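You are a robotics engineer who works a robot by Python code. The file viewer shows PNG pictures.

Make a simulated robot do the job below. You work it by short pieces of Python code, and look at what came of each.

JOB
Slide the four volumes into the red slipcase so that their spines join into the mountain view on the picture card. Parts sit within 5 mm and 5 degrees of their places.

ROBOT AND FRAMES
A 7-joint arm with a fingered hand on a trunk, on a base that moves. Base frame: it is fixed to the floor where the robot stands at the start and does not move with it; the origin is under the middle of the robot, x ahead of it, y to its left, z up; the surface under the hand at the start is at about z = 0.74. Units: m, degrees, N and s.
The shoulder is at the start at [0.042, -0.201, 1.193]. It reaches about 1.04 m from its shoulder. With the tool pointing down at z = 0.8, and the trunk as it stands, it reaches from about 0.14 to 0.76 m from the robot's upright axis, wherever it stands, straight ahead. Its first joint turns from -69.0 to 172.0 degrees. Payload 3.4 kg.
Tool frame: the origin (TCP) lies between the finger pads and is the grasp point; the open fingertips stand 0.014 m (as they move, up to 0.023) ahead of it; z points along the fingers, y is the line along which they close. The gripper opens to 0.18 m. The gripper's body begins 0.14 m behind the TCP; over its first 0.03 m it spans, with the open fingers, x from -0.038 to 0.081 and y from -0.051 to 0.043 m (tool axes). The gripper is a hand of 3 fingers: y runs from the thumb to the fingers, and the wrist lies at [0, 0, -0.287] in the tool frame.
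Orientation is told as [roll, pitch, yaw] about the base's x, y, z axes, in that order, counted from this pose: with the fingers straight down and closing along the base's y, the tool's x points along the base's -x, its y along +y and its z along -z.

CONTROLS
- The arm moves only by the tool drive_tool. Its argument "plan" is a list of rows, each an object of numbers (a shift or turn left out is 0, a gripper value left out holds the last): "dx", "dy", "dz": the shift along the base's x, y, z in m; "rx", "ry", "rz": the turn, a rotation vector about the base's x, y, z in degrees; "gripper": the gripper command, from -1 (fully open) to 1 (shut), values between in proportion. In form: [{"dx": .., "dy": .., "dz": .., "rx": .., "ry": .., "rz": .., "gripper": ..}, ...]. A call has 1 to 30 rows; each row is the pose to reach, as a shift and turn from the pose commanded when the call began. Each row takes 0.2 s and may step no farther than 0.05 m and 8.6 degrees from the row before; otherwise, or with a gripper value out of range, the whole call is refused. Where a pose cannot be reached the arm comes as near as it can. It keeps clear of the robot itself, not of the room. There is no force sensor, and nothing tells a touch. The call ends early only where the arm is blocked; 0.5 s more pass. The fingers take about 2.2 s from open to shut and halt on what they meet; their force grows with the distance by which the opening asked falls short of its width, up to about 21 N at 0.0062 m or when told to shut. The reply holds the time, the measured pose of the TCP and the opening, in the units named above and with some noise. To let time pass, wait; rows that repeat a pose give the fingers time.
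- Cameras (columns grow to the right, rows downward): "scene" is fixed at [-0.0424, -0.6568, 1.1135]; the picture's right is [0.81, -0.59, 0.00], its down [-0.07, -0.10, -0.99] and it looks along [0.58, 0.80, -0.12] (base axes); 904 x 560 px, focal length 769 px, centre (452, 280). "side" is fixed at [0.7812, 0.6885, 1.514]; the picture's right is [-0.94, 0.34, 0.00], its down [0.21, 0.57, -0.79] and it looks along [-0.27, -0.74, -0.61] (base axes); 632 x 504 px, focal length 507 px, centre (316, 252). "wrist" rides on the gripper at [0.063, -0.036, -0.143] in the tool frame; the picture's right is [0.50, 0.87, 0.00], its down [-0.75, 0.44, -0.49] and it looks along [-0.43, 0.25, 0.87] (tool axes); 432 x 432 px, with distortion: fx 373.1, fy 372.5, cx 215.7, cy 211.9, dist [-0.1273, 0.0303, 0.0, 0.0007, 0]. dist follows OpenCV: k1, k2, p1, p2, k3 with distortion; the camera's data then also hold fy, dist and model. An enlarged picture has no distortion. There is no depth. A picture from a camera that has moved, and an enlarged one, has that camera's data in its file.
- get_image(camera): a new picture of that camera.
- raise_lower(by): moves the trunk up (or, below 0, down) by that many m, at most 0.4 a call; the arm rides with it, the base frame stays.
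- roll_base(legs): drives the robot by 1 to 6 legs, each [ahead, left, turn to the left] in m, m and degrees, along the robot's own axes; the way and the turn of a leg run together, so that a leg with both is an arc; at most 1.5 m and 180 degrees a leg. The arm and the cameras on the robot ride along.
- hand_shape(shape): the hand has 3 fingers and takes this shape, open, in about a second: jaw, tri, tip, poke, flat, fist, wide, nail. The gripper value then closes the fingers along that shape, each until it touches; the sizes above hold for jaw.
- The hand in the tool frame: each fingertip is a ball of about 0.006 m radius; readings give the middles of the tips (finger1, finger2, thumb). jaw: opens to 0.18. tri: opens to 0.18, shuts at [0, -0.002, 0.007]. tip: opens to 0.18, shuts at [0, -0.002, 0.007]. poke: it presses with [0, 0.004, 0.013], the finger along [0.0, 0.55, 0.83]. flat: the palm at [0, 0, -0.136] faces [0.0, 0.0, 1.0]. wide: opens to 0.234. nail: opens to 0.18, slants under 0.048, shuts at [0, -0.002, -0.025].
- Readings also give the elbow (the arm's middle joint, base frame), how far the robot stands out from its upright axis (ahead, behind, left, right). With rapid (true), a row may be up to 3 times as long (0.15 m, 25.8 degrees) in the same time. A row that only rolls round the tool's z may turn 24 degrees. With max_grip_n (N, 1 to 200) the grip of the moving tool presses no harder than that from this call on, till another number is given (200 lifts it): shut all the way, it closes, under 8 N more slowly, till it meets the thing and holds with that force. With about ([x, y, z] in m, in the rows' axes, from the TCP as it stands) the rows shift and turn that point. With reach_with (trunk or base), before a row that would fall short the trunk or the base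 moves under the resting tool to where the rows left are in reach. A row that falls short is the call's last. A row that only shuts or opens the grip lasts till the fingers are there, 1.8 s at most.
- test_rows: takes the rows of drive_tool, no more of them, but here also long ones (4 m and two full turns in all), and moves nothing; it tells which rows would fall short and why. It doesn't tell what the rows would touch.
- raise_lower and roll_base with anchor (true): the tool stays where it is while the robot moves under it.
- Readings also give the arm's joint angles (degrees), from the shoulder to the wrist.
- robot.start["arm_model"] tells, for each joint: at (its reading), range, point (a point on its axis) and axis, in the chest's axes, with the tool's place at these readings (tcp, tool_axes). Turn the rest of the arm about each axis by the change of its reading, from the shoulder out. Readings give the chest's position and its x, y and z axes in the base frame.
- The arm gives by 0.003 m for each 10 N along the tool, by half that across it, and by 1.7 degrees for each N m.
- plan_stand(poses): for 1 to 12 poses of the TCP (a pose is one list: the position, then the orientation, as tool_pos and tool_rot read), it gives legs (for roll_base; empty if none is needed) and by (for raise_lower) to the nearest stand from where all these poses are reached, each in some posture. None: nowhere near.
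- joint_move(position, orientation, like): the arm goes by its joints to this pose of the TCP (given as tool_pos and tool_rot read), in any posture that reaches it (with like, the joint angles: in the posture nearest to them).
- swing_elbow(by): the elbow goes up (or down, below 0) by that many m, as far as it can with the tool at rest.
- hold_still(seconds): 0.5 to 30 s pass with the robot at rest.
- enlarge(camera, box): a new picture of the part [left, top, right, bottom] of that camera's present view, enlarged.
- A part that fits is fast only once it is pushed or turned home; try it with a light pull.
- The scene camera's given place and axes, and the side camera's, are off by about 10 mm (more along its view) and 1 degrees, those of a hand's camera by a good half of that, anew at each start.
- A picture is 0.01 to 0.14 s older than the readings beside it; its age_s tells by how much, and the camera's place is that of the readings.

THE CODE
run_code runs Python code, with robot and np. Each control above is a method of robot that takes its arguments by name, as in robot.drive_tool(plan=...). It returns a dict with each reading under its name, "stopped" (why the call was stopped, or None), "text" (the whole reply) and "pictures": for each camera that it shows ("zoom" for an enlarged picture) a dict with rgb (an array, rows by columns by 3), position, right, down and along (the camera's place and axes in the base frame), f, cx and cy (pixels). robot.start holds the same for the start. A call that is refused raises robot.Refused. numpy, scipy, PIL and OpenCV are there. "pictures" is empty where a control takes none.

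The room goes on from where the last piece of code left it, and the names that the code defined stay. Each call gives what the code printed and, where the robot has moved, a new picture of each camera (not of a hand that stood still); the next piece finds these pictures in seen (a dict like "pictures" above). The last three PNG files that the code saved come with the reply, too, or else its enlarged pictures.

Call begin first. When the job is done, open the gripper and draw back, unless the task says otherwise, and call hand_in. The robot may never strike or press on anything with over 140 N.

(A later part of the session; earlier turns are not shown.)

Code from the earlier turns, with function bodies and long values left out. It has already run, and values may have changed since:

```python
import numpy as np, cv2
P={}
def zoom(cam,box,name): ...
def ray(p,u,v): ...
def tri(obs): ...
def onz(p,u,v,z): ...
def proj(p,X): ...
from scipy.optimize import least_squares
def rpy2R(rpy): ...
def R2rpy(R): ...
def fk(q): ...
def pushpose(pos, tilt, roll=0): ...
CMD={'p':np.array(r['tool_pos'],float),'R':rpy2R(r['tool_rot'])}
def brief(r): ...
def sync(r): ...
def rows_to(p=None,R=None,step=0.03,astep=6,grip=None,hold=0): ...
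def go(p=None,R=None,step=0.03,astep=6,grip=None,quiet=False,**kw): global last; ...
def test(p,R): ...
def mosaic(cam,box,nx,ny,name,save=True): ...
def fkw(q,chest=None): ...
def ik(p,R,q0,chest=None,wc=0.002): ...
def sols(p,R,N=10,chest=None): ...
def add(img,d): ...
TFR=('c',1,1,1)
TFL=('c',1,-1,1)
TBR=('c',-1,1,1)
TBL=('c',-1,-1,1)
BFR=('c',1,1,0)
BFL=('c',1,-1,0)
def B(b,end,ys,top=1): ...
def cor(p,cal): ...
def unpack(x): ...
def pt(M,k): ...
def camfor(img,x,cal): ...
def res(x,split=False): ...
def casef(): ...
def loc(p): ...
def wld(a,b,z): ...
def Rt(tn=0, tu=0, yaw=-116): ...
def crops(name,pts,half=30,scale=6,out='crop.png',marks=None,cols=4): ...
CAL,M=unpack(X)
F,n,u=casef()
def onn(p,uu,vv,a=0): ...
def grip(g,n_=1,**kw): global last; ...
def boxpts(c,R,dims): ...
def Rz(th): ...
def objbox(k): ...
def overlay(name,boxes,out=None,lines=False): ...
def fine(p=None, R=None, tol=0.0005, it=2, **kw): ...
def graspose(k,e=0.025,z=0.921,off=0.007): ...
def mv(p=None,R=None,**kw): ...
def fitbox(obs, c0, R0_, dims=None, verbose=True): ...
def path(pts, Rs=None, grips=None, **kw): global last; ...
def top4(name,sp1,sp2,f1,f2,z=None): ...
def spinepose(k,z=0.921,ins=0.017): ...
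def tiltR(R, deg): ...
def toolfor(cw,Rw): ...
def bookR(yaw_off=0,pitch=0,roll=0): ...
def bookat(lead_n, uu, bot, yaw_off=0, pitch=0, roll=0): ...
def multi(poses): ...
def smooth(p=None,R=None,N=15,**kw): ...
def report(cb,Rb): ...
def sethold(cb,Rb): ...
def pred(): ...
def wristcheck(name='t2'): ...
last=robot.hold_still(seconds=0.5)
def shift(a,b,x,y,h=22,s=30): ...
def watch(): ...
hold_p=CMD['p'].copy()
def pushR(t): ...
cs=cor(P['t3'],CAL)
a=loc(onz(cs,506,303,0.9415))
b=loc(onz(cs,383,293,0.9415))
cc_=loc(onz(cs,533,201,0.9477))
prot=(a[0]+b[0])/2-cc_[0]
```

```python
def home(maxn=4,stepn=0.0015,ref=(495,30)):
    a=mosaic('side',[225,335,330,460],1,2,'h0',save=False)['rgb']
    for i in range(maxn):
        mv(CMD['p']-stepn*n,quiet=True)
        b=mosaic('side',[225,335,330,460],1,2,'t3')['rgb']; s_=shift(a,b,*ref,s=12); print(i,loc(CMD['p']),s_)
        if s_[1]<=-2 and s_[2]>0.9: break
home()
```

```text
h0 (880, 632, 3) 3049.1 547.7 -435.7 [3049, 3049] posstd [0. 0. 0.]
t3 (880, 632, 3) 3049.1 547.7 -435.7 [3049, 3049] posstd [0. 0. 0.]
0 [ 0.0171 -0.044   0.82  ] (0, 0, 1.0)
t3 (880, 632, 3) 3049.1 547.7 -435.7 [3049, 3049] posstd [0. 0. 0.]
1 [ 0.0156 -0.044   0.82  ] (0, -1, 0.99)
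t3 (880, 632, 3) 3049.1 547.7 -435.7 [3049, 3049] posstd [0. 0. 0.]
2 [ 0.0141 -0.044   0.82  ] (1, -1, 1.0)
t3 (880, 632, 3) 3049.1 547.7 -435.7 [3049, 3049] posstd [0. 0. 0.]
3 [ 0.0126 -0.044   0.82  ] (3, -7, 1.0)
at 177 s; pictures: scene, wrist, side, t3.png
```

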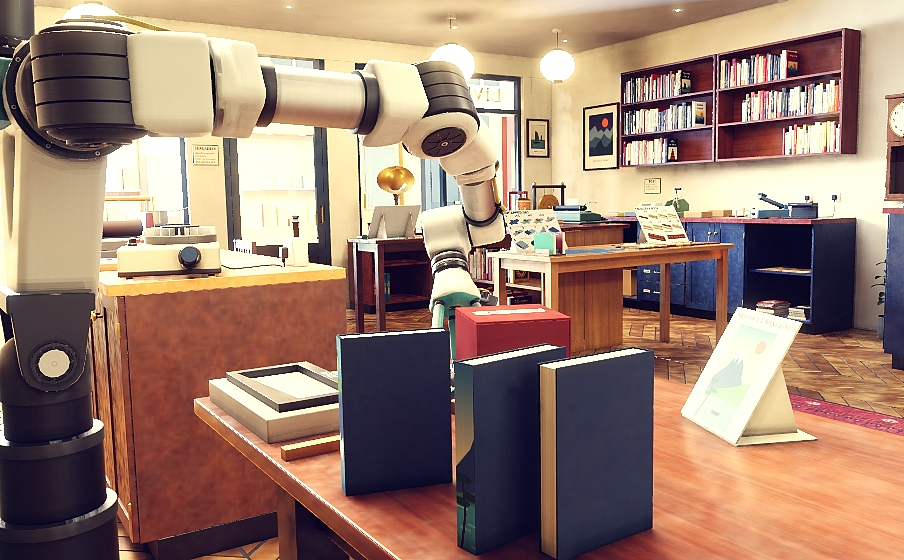

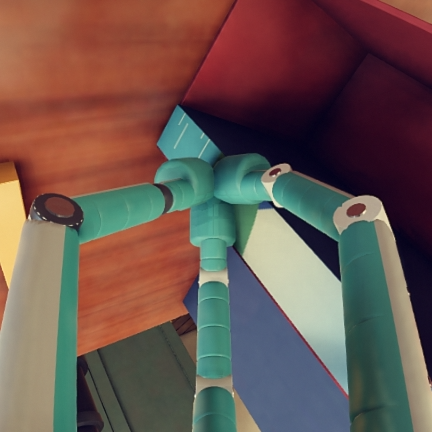

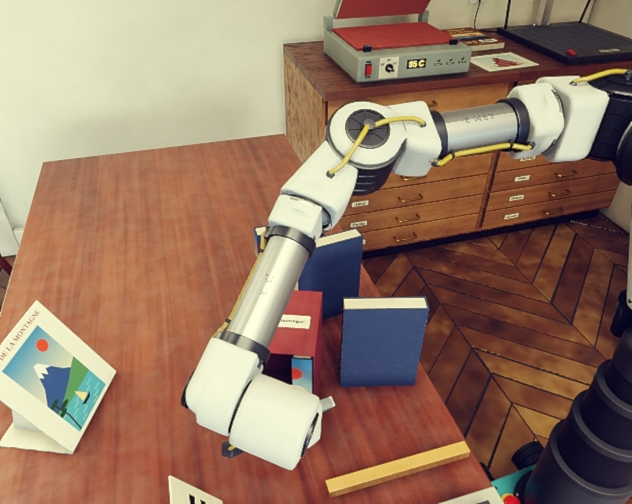

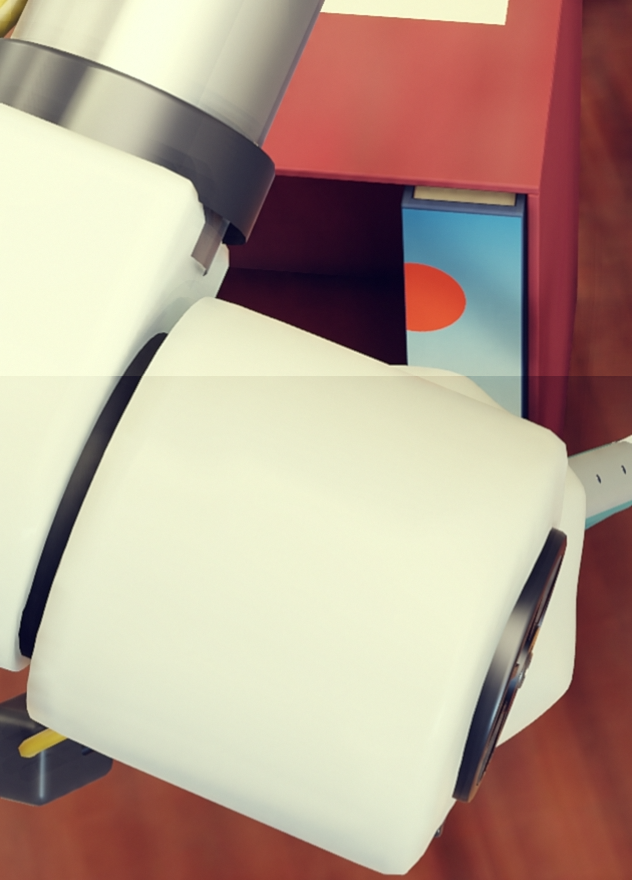

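```python
mv(CMD['p']+0.05*n,step=0.015)
smooth(wld(0.07,-0.04,1.02),pushR(15),N=12)
grip(0.25,1,max_grip_n=200)
def spinepose(k,tilt=20,ins=0.018,depth=0.022):
    x,y,th=M[k]; e=M['bd'][0]/2-ins
    return np.array([x+e*np.cos(th),y+e*np.sin(th),M['z']+M['bd'][2]-depth]),tiltR(rpy2R([0,0,np.degrees(th)+90]),tilt)
gp,gR=spinepose(3); print(gp,R2rpy(gR),multi([(gp+[0,0,0.1],gR),(gp,gR)]))
smooth(gp+[0,0,0.10],gR,N=22)
smooth(gp+[0,0,0.06],gR,N=6)
mosaic('wrist',[0,0,432,432],2,2,'t2'); overlay('t2',[objbox(k) for k in ['c',1,2,3]])
watch()
```

```text
t 178.3 pos [0.6573, 0.2841, 0.8192] rot [35.8, 0.0, 154.2] w 0.0 q [91.6, 2.0, -122.1, 48.5, -81.1, 99.3, -20.2] stop None
t 181.2 pos [0.6656, 0.2902, 1.0201] rot [14.8, 0.1, 154.3] w 0.0 q [111.5, 20.5, -109.8, 72.6, -73.8, 97.6, -16.3] stop None
g 0.25 w 0.0672 [[0.0342, 0.0205, 0.0065], [-0.0341, 0.0204, 0.0071], [-0.0004, -0.0399, 0.007]] None
[ 0.5918 -0.1127  0.9169] [20.     -0.     87.8599] every row is in reach
fingertips at the last pose, as now bent (base frame): [[0.568, -0.146, 0.917], [0.57, -0.078, 0.916], [0.625, -0.114, 0.896]]
t 187.0 pos [0.5904, -0.1129, 1.0166] rot [20.0, -0.2, 87.9] w 0.0672 q [117.5, 60.3, -120.9, 63.1, -74.9, 107.3, 1.6] stop None
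t 188.7 pos [0.5897, -0.1136, 0.977] rot [20.0, -0.2, 87.9] w 0.0672 q [113.6, 60.9, -120.8, 63.9, -75.1, 103.3, 1.9] stop None
t2 (866, 866, 3) 684.5 433.2 424.0 [684, 686, 681, 682] posstd [0. 0. 0.]
t3 (880, 632, 3) 3049.1 547.7 -435.7 [3049, 3049] posstd [0. 0. 0.]
t4 (560, 904, 3) 3590.0 181.3 140.0 [3590] posstd [0. 0. 0.]
case shift px: scene (4, 2, 0.98) (3, 1, 0.98) (-8, 2, 0.95) side (5, -8, 0.98) (26, -20, 0.79)
at 189 s; pictures: scene, wrist, side, t2.png, t3.png, t4.png
```

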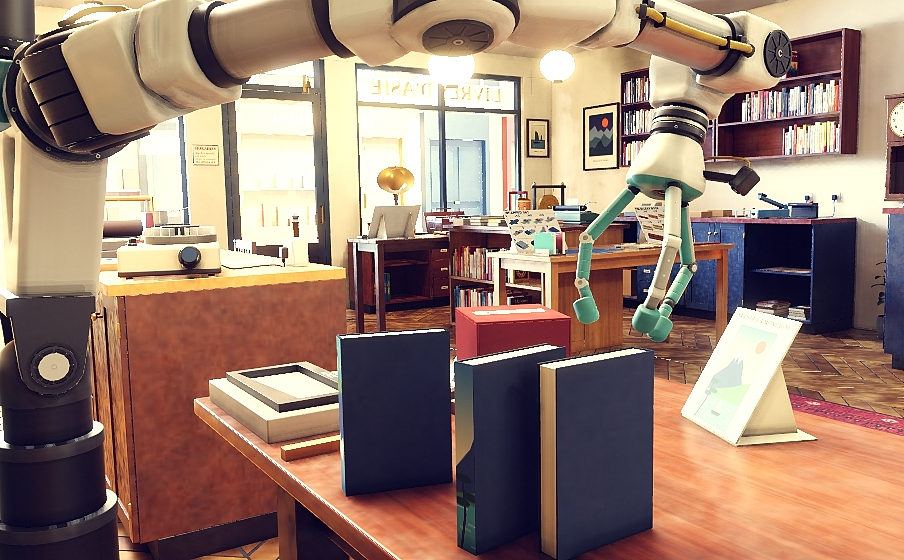

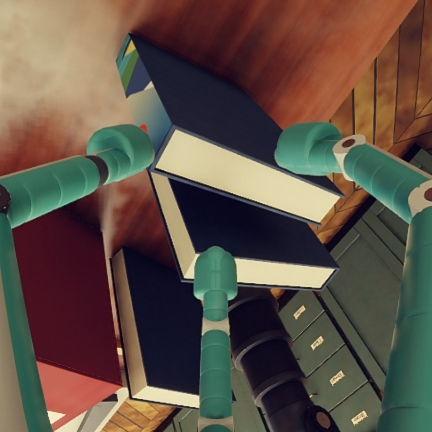

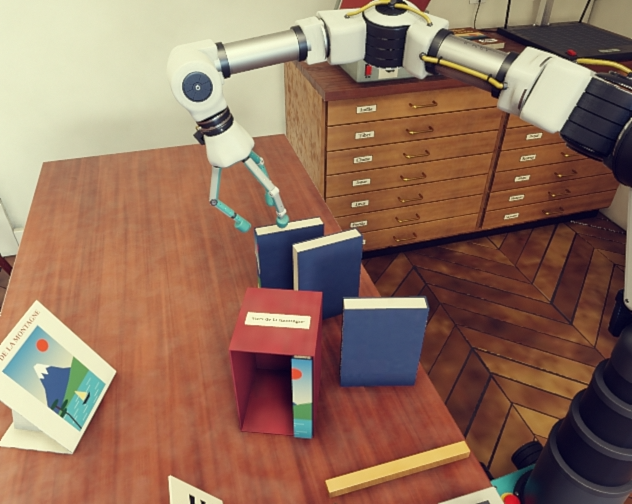

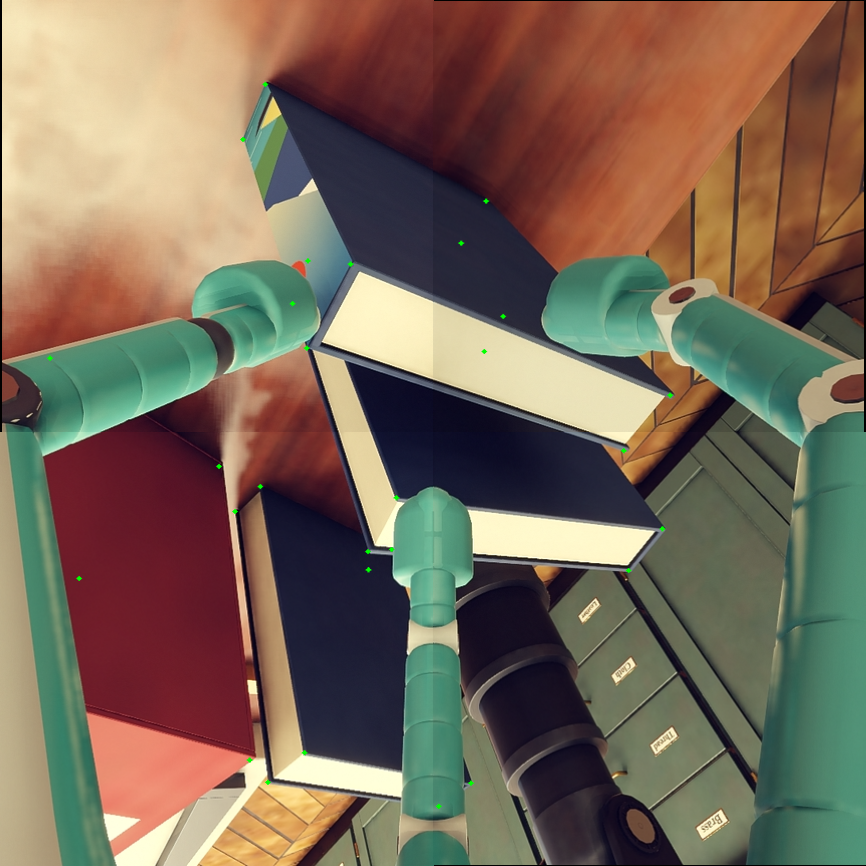

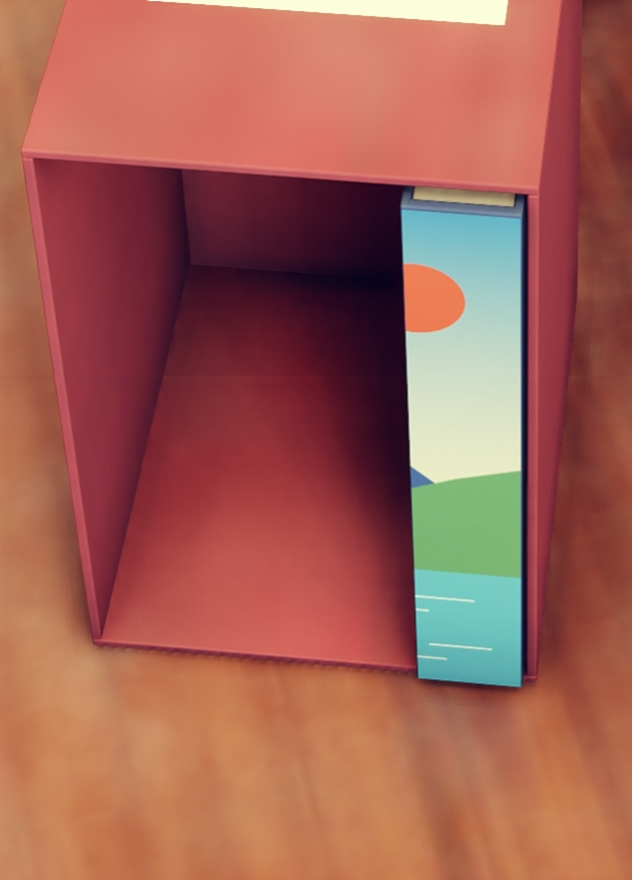

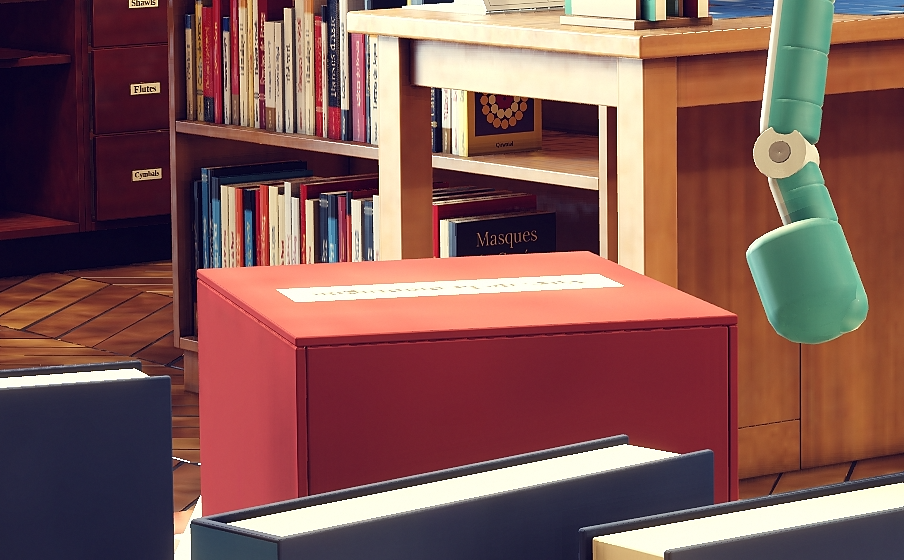

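```python
M0c=M['c'].copy()
REFPX={('t3',TFL):(12.9,156.2),('t3',TFR):(530.9,200.2),('t3',BFL):(86,649.7),('t3',BFR):(529,691.7),('t4',TFR):(200,268),('t4',TFL):(589,250),('t4',TBR):(294,336),('t4',TBL):(735,314)}
OFF={k:proj(cor(P[k[0]],CAL),pt(M,k[1]))[0]-np.array(v) for k,v in REFPX.items()}
CAMF={k:cor(P[k],CAL) for k in ['t3','t4']}
def fitcase(obs):
    global F,n,u
    def f(x):
        Mm=dict(M); Mm['c']=x
        return np.concatenate([proj(CAMF[k[0]],pt(Mm,k[1]))[0]-OFF[k]-np.array(v) for k,v in obs.items()])
    s=least_squares(f,M['c'],loss='soft_l1',x_scale=0.01); M['c']=s.x; F,n,u=casef()
    print('case',s.x[:2],np.degrees(s.x[2]),'moved',s.x[:2]-M0c[:2],np.degrees(s.x[2]-M0c[2]),s.fun.round(1))
fitcase({('t3',TFL):(21,152),('t3',TFR):(540,189),('t3',BFL):(93,646),('t3',BFR):(538,682),('t4',TFR):(196,269),('t4',TFL):(588,251),('t4',TBR):(298,338),('t4',TBL):(738,315)})
cs=CAMF['t3']
print('book4',[loc(onz(cs,*uv,z)) for uv,z in [((401,207),0.9415),((521,215),0.9415),((418,678),0.743),((521,687),0.743)]], 'wall in',loc(onz(cs,529,194,0.9452)),loc(onz(cs,33,158,0.9452)))
mv(gp,gR,step=0.012)
mosaic('wrist',[0,0,432,432],2,2,'t1')
for g in [0.4,0.5,0.58,0.64,0.72,1]:
    grip(g,2)
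mosaic('wrist',[0,0,432,432],2,2,'t2'); overlay('t2',[objbox(3)])
mosaic('scene',[500,290,720,560],1,1,'t5')
```

```text
case [0.6389 0.1447] 64.94471501738305 moved [-0.0017 -0.0019] 0.8858090138696497 [ 0.5  0.1 -0.3  0.8  0.3 -0.4 -1.5 -0.7  0.5  0.8 -3.  -0.1  0.  -0.1
  0.  -0.3]
book4 [array([ 0.0032, -0.0302,  0.9415]), array([ 0.003 , -0.0594,  0.9415]), array([ 0.0036, -0.0302,  0.743 ]), array([ 0.0037, -0.0595,  0.743 ])] wall in [-0.0006 -0.061   0.9452] [-0.0006  0.0611  0.9452]
t 190.2 pos [0.5896, -0.113, 0.9151] rot [20.0, -0.2, 87.9] w 0.0672 q [107.1, 60.9, -120.6, 63.7, -75.2, 97.0, 1.7] stop None
t1 (866, 866, 3) 684.5 433.2 424.0 [684, 686, 681, 682] posstd [0. 0. 0.]
g 0.4 w 0.0528 [[0.0286, 0.016, 0.0075], [-0.029, 0.0173, 0.0075], [-0.0002, -0.0344, 0.0081]] None
g 0.5 w 0.044 [[0.025, 0.015, 0.008], [-0.0257, 0.0143, 0.0075], [0.0006, -0.0299, 0.008]] None
g 0.58 w 0.0367 [[0.0182, 0.0093, 0.0056], [-0.0202, 0.0102, 0.0055], [0.0004, -0.023, 0.0076]] None
g 0.64 w 0.038 [[0.0184, 0.0093, 0.0056], [-0.0184, 0.0088, 0.0049], [-0.0001, -0.0193, 0.0046]] None
g 0.72 w 0.0364 [[0.0184, 0.0093, 0.0056], [-0.0184, 0.0088, 0.0049], [-0.0001, -0.0183, 0.0039]] None
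g 1 w 0.0362 [[0.018, 0.0102, 0.0053], [-0.0177, 0.01, 0.005], [-0.0001, -0.0183, 0.0039]] None
t2 (866, 866, 3) 684.5 433.2 424.0 [684, 686, 681, 682] posstd [0. 0. 0.]
t5 (560, 904, 3) 1595.6 124.3 -20.7 [1596] posstd [0. 0. 0.]
at 197 s; pictures: scene, wrist, side, t1.png, t2.png, t5.png
```

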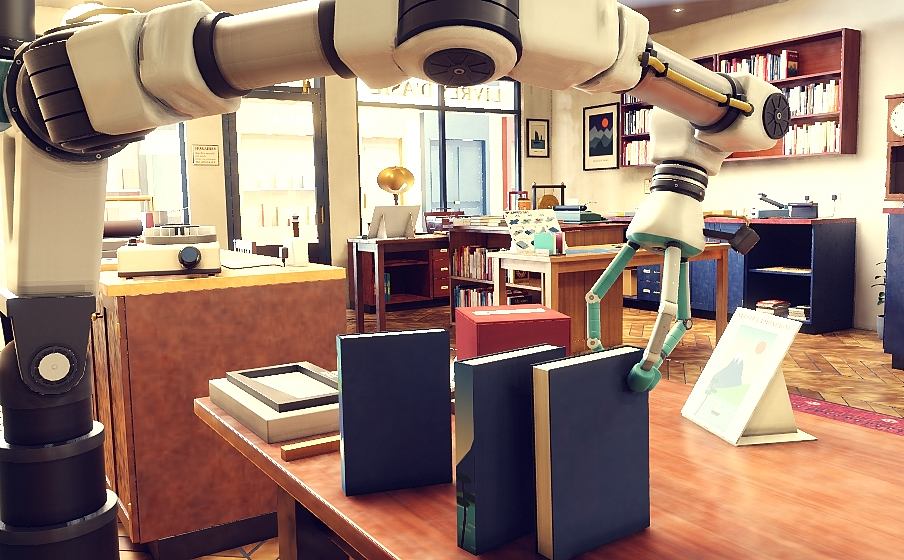

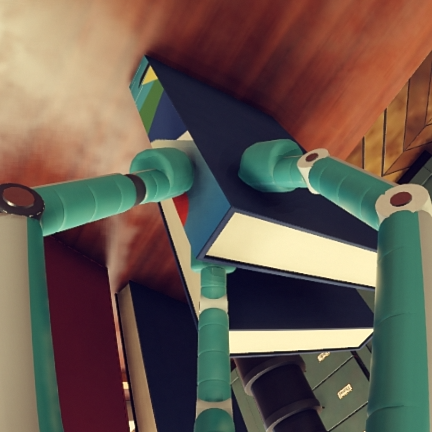

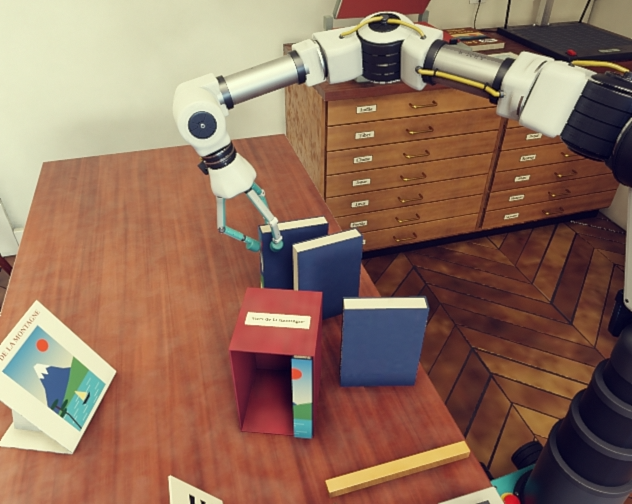

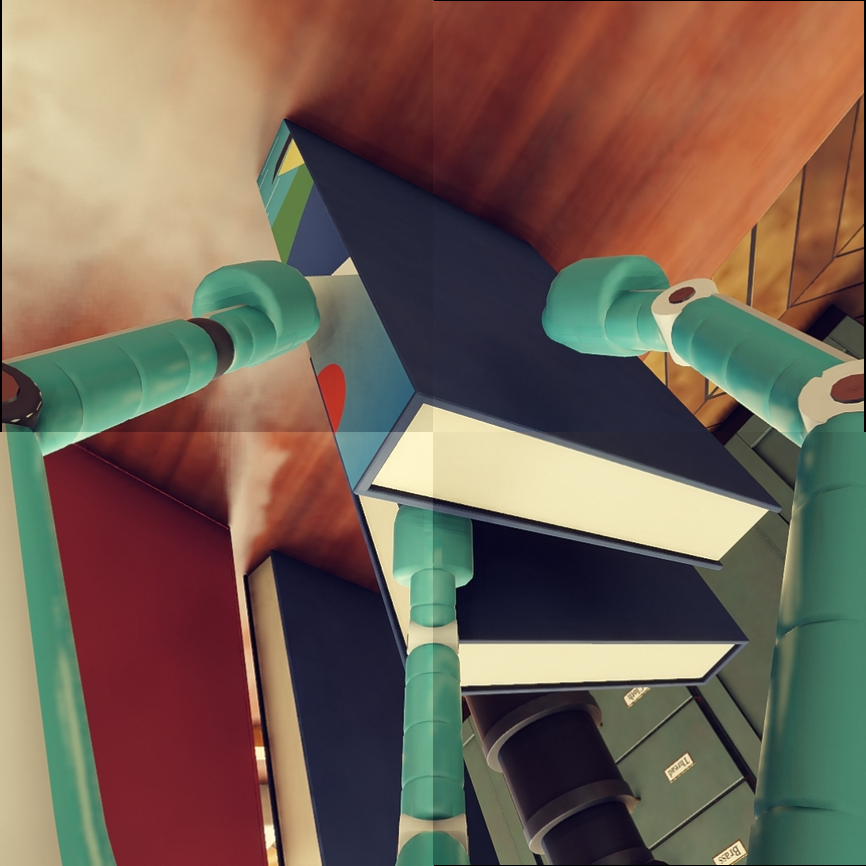

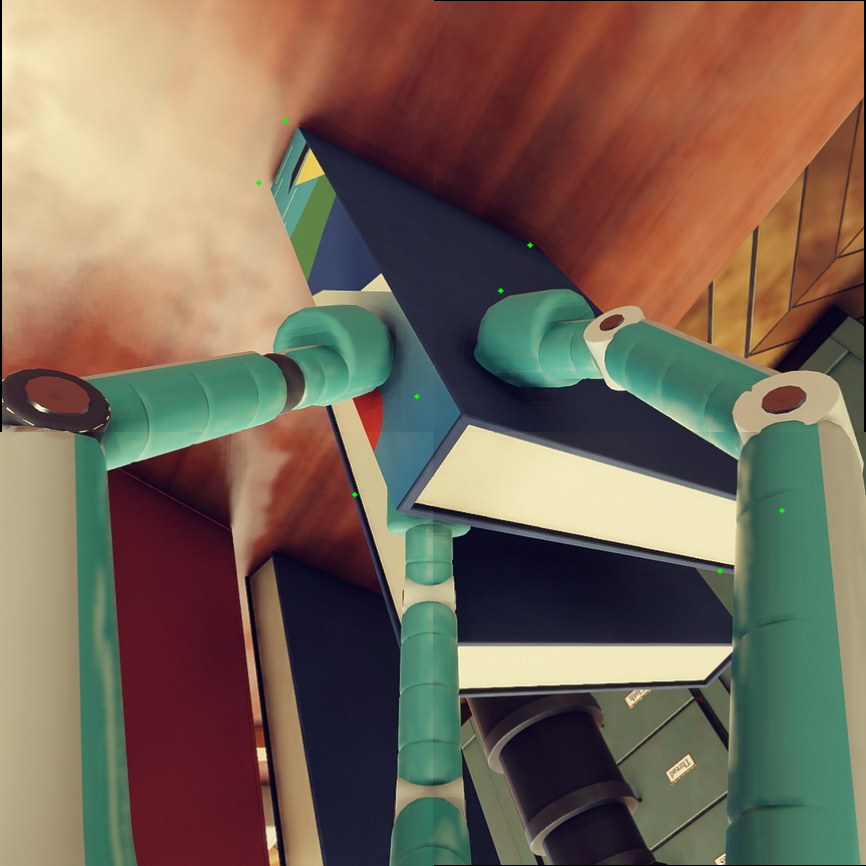

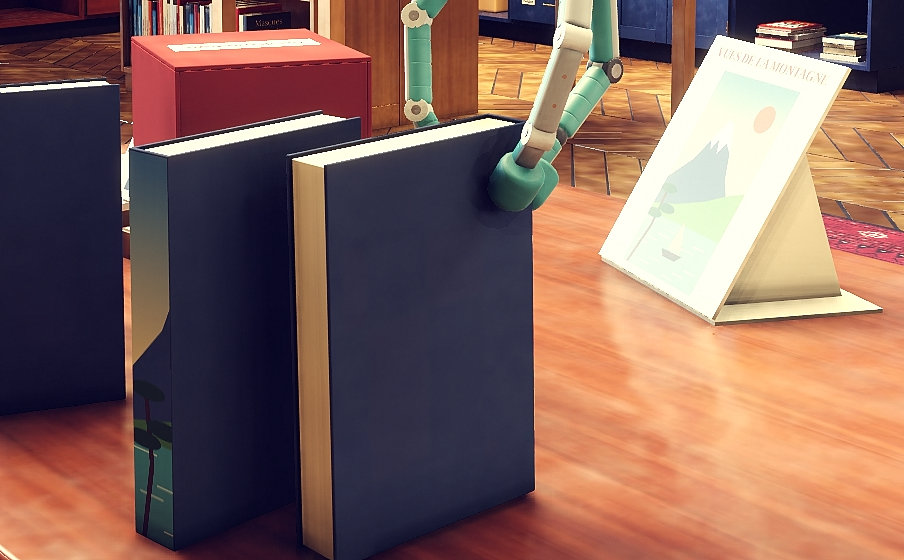

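```python
smooth(CMD['p']+[0,0,0.02],N=8); print(last['fingertips'])
mosaic('wrist',[0,0,432,432],2,2,'t2')
mosaic('scene',[500,290,720,560],1,1,'t5')
```

```text
t 199.7 pos [0.5898, -0.1132, 0.9365] rot [19.7, -0.1, 87.8] w 0.0353 q [109.1, 61.3, -119.8, 64.5, -75.7, 99.2, 2.3] stop None
[[0.0186, 0.0115, 0.0059], [-0.018, 0.0104, 0.0059], [-0.0009, -0.0184, 0.0053]]
t2 (866, 866, 3) 684.5 433.2 424.0 [684, 686, 681, 682] posstd [0. 0. 0.]
t5 (560, 904, 3) 1595.6 124.3 -20.7 [1596] posstd [0. 0. 0.]
at 200 s; pictures: scene, wrist, side, t2.png, t5.png
```

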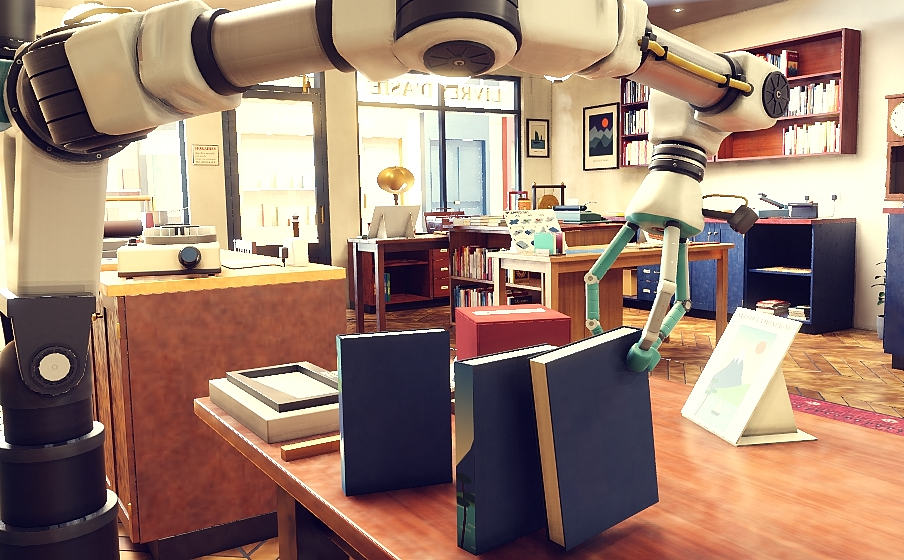

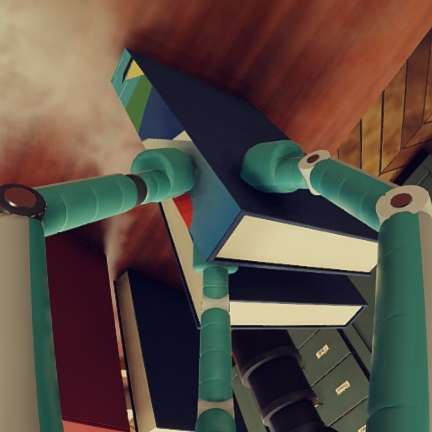

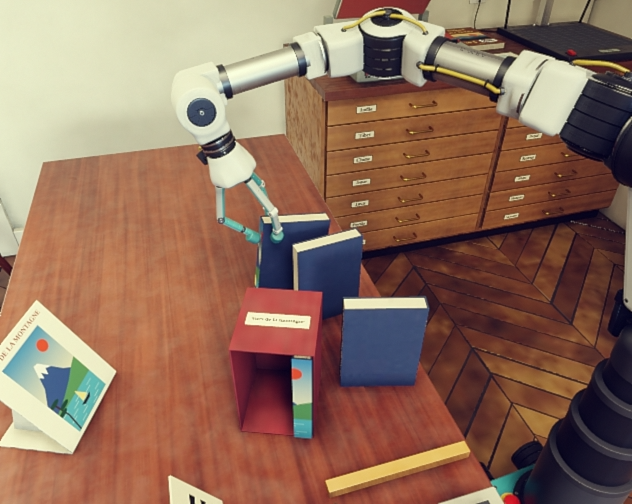

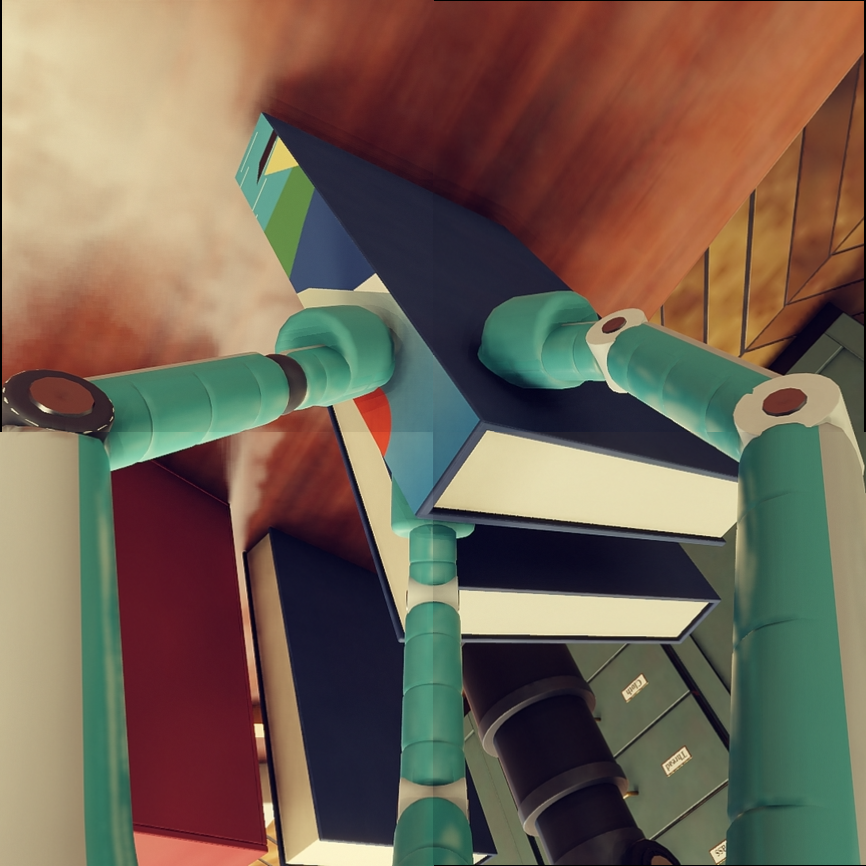

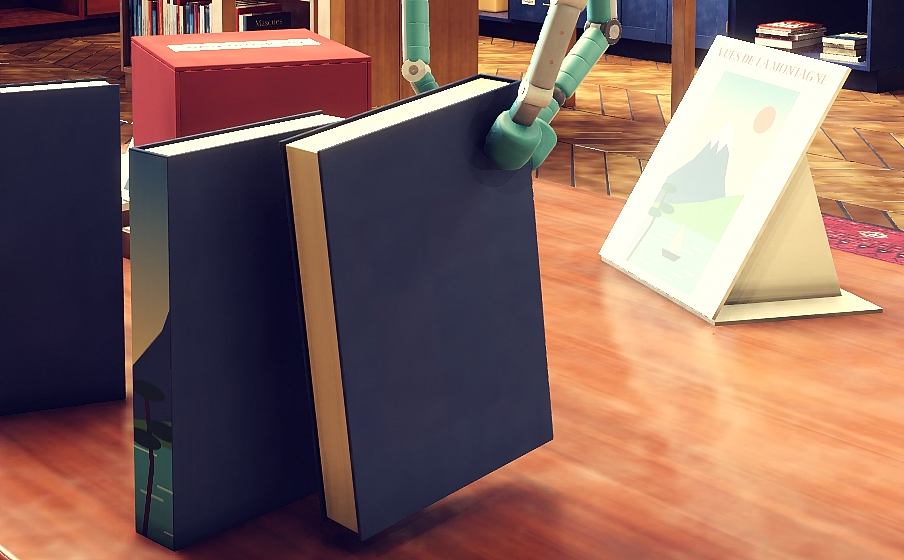

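```python
last=robot.roll_base(legs=[[0.015,0.08,0]],anchor=True); print(last['text'])
print(np.array(last['tool_pos'])-CMD['p'])
mosaic('wrist',[0,0,432,432],2,2,'t2')
mosaic('scene',[500,290,720,560],1,1,'t5')
```

```text
time: 202.6
tool_pos: [0.5898, -0.1133, 0.9359]
tool_rot: [19.7, 0.0, 87.8]
gripper_width: 0.0342
shape: jaw
fingertips: [[0.0186, 0.0115, 0.0059], [-0.018, 0.0104, 0.0059], [-0.0009, -0.0184, 0.0053]]
joint angles: [108.7, 64.1, -119.7, 55.7, -78.9, 100.7, -9.0]
elbow: [0.3319, -0.0772, 1.2632]
trunk travel left (down, up): [-0.331, 0.211]
robot x, y, heading: [0.1094, 0.4549, 0.0]
stands out: [0.635, 0.274, 0.258, 0.688]
chest position: [0.1241, 0.4512, 1.2253]
chest axes: [[0.9987, 0.0026, -0.0515], [-0.0022, 1.0, 0.0072], [0.0515, -0.0071, 0.9986]]
[-0.002  -0.0006 -0.001 ]
t2 (866, 866, 3) 684.5 433.2 424.0 [684, 686, 681, 682] posstd [0. 0. 0.]
t5 (560, 904, 3) 1595.6 124.3 -20.7 [1596] posstd [0. 0. 0.]
at 203 s; pictures: scene, wrist, side, t2.png, t5.png
```

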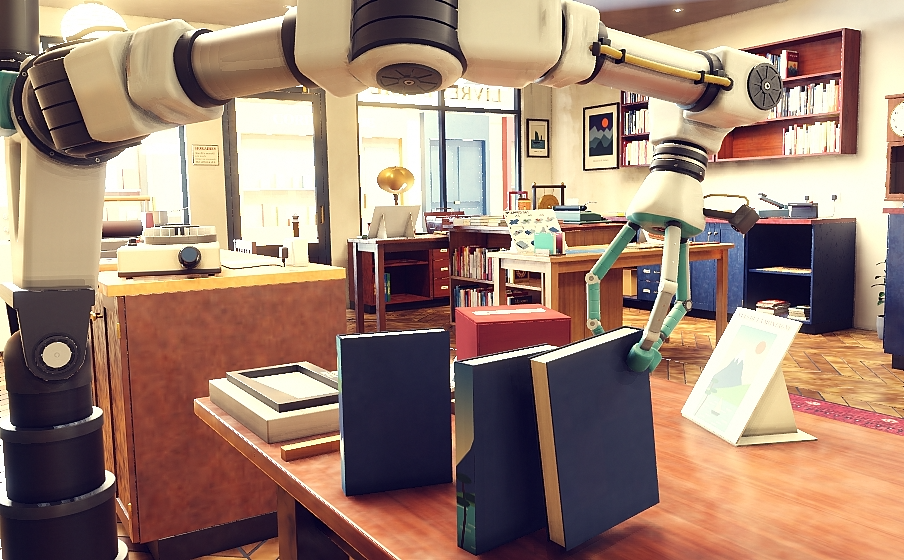

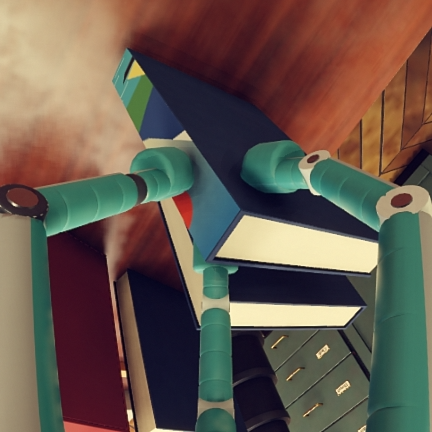

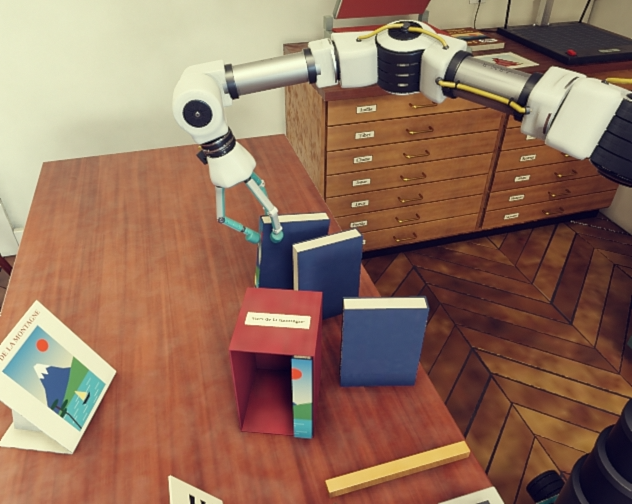

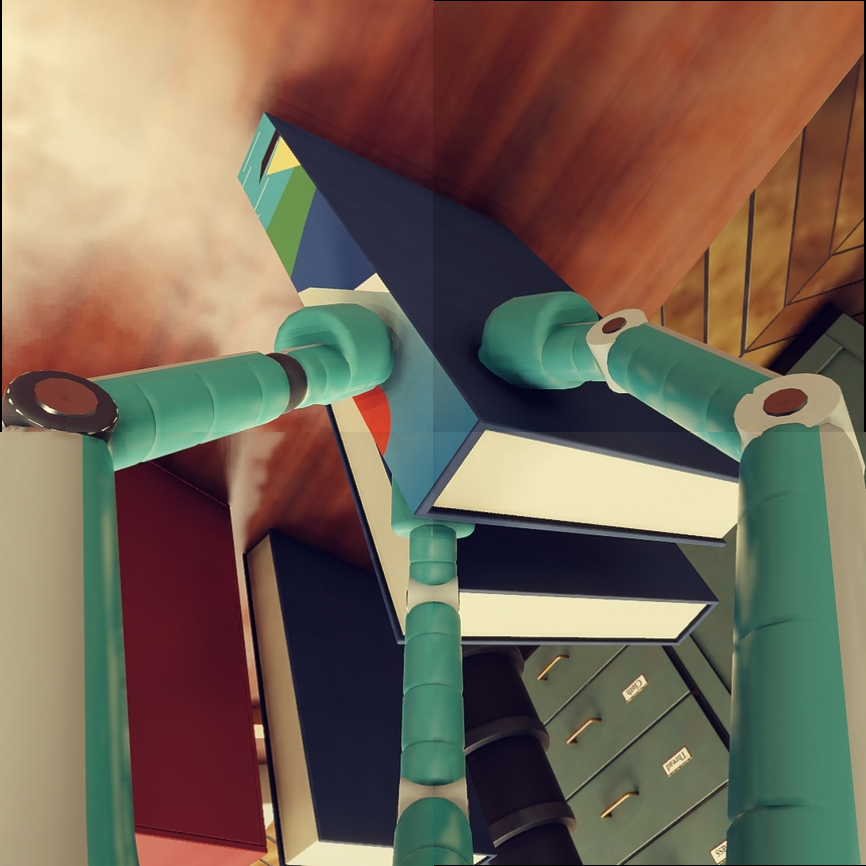

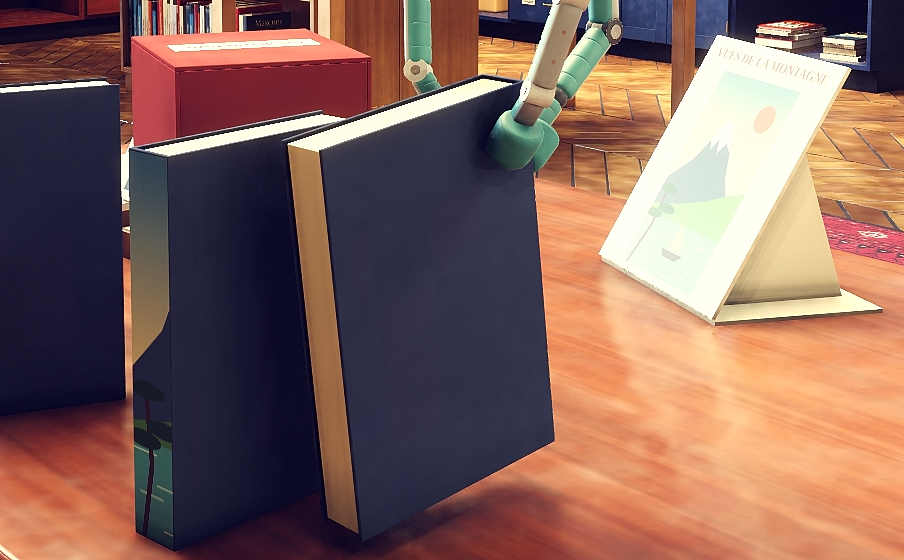

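```python
CMD['p']=CMD['p']+np.array([-0.0015,-0.0003,-0.0005])
wo=[('t2',(1,-1,1),(480,419)),('t2',(1,1,1),(417,516)),('t2',(1,-1,-1),(267,112)),('t2',(1,1,-1),(237,178)),('t2',(-1,1,1),(725,545))]
so=[('t5',(-1,-1,1),(321,150)),('t5',(-1,1,1),(282,139)),('t5',(-1,-1,-1),(361,541)),('t5',(1,-1,-1),(555,441)),('t5',(1,1,1),(480,74))]
cb,Rb=fitbox(wo+so,np.array([0.54,-0.11,0.85]),Rz(M[3][2])); print(boxpts(cb,Rb,M['bd'])[:,2]); sethold(cb,Rb)
p1=CMD['p']+[0,0,0.225]
tp,tR=toolfor(*bookat(0.04,0.0,0.972,pitch=-7)); print(tp,R2rpy(tR))
print(multi([(p1,CMD['R']),(tp,tR),toolfor(*bookat(0.04,0.0,0.78,pitch=-7)),toolfor(*bookat(0.02,0.015,0.78,pitch=6)),toolfor(*bookat(0.01,0.015,0.745,pitch=6))]))
```

```text
centre [ 0.5366 -0.1121  0.858 ] yaw,pitch,roll [-1.5411 -7.093  -0.0272] res [ 0.2  0.5 -0.6 -2.8 -1.2  0.6  3.  -0.9 -0.1 -3.4 -0.9 -1.3 -2.2 -0.1
  0.4  0.5 -2.1 -1.6  1.1 -2. ]
[0.9651 0.768  0.9651 0.7681 0.9479 0.7509 0.9479 0.7509]
hold [0.0012 0.0236 0.0921] [-90.6677  27.0919 179.7427]
[0.7315 0.3443 1.1574] [ 20.0933  -0.026  154.349 ]
every row is in reach
fingertips at the last pose, as now bent (base frame): [[0.759, 0.326, 0.901], [0.727, 0.341, 0.901], [0.754, 0.356, 0.886]]
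at 203 s; pictures: scene, wrist, side
```

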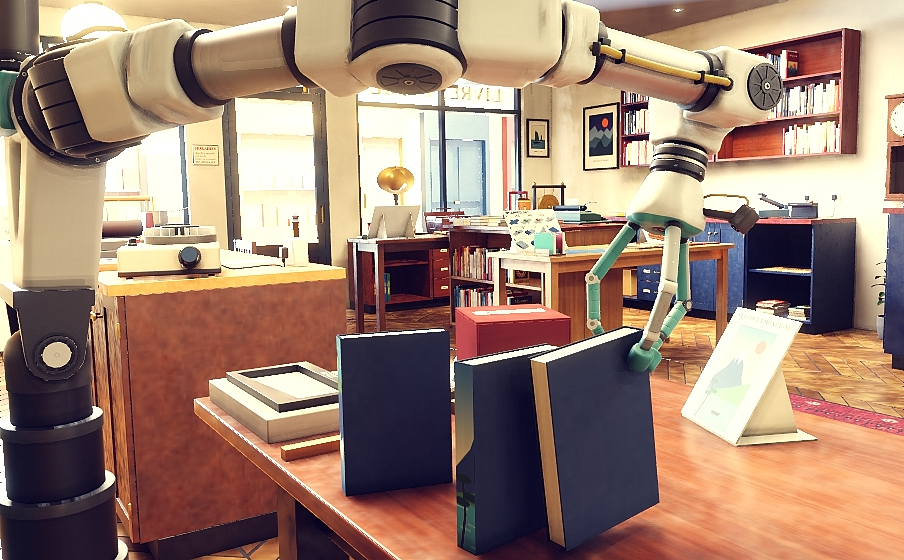

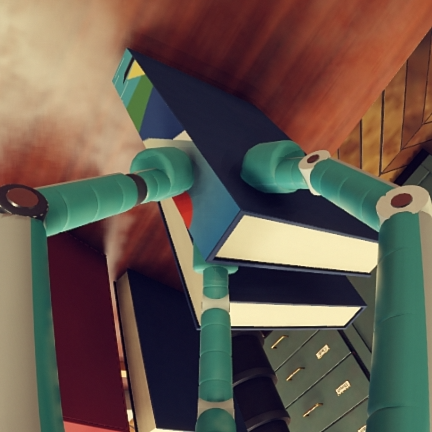

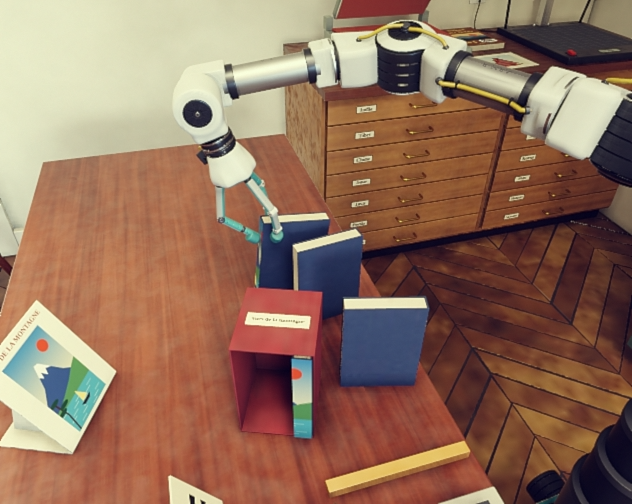

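```python
smooth(p1,N=22); print(last['fingertips'])
mosaic('scene',[480,120,720,400],1,1,'t5')
smooth(tp,tR,N=30); print(last['fingertips'])
mosaic('wrist',[0,0,432,432],2,2,'t2')
mosaic('scene',[420,130,560,300],1,1,'t6')
```

```text
t 208.0 pos [0.5902, -0.1141, 1.1603] rot [19.7, 0.0, 87.8] w 0.0342 q [136.9, 52.6, -143.5, 44.8, -67.6, 115.9, -17.5] stop None
[[0.0186, 0.0115, 0.0059], [-0.018, 0.0104, 0.0059], [-0.0003, -0.0183, 0.0054]]
t5 (560, 904, 3) 1538.6 156.0 320.0 [1539] posstd [0. 0. 0.]
t 214.8 pos [0.7313, 0.3438, 1.157] rot [19.6, -0.3, 153.9] w 0.0347 q [122.2, 9.5, -122.3, 46.9, -62.6, 108.7, -36.2] stop None
[[0.0186, 0.0115, 0.0059], [-0.018, 0.0104, 0.0059], [-0.0003, -0.0184, 0.0048]]
t2 (866, 866, 3) 684.5 433.2 424.0 [684, 686, 681, 682] posstd [0. 0. 0.]
t6 (560, 904, 3) 2534.1 326.8 494.1 [2534] posstd [0. 0. 0.]
at 215 s; pictures: scene, wrist, side, t5.png, t2.png, t6.png
```

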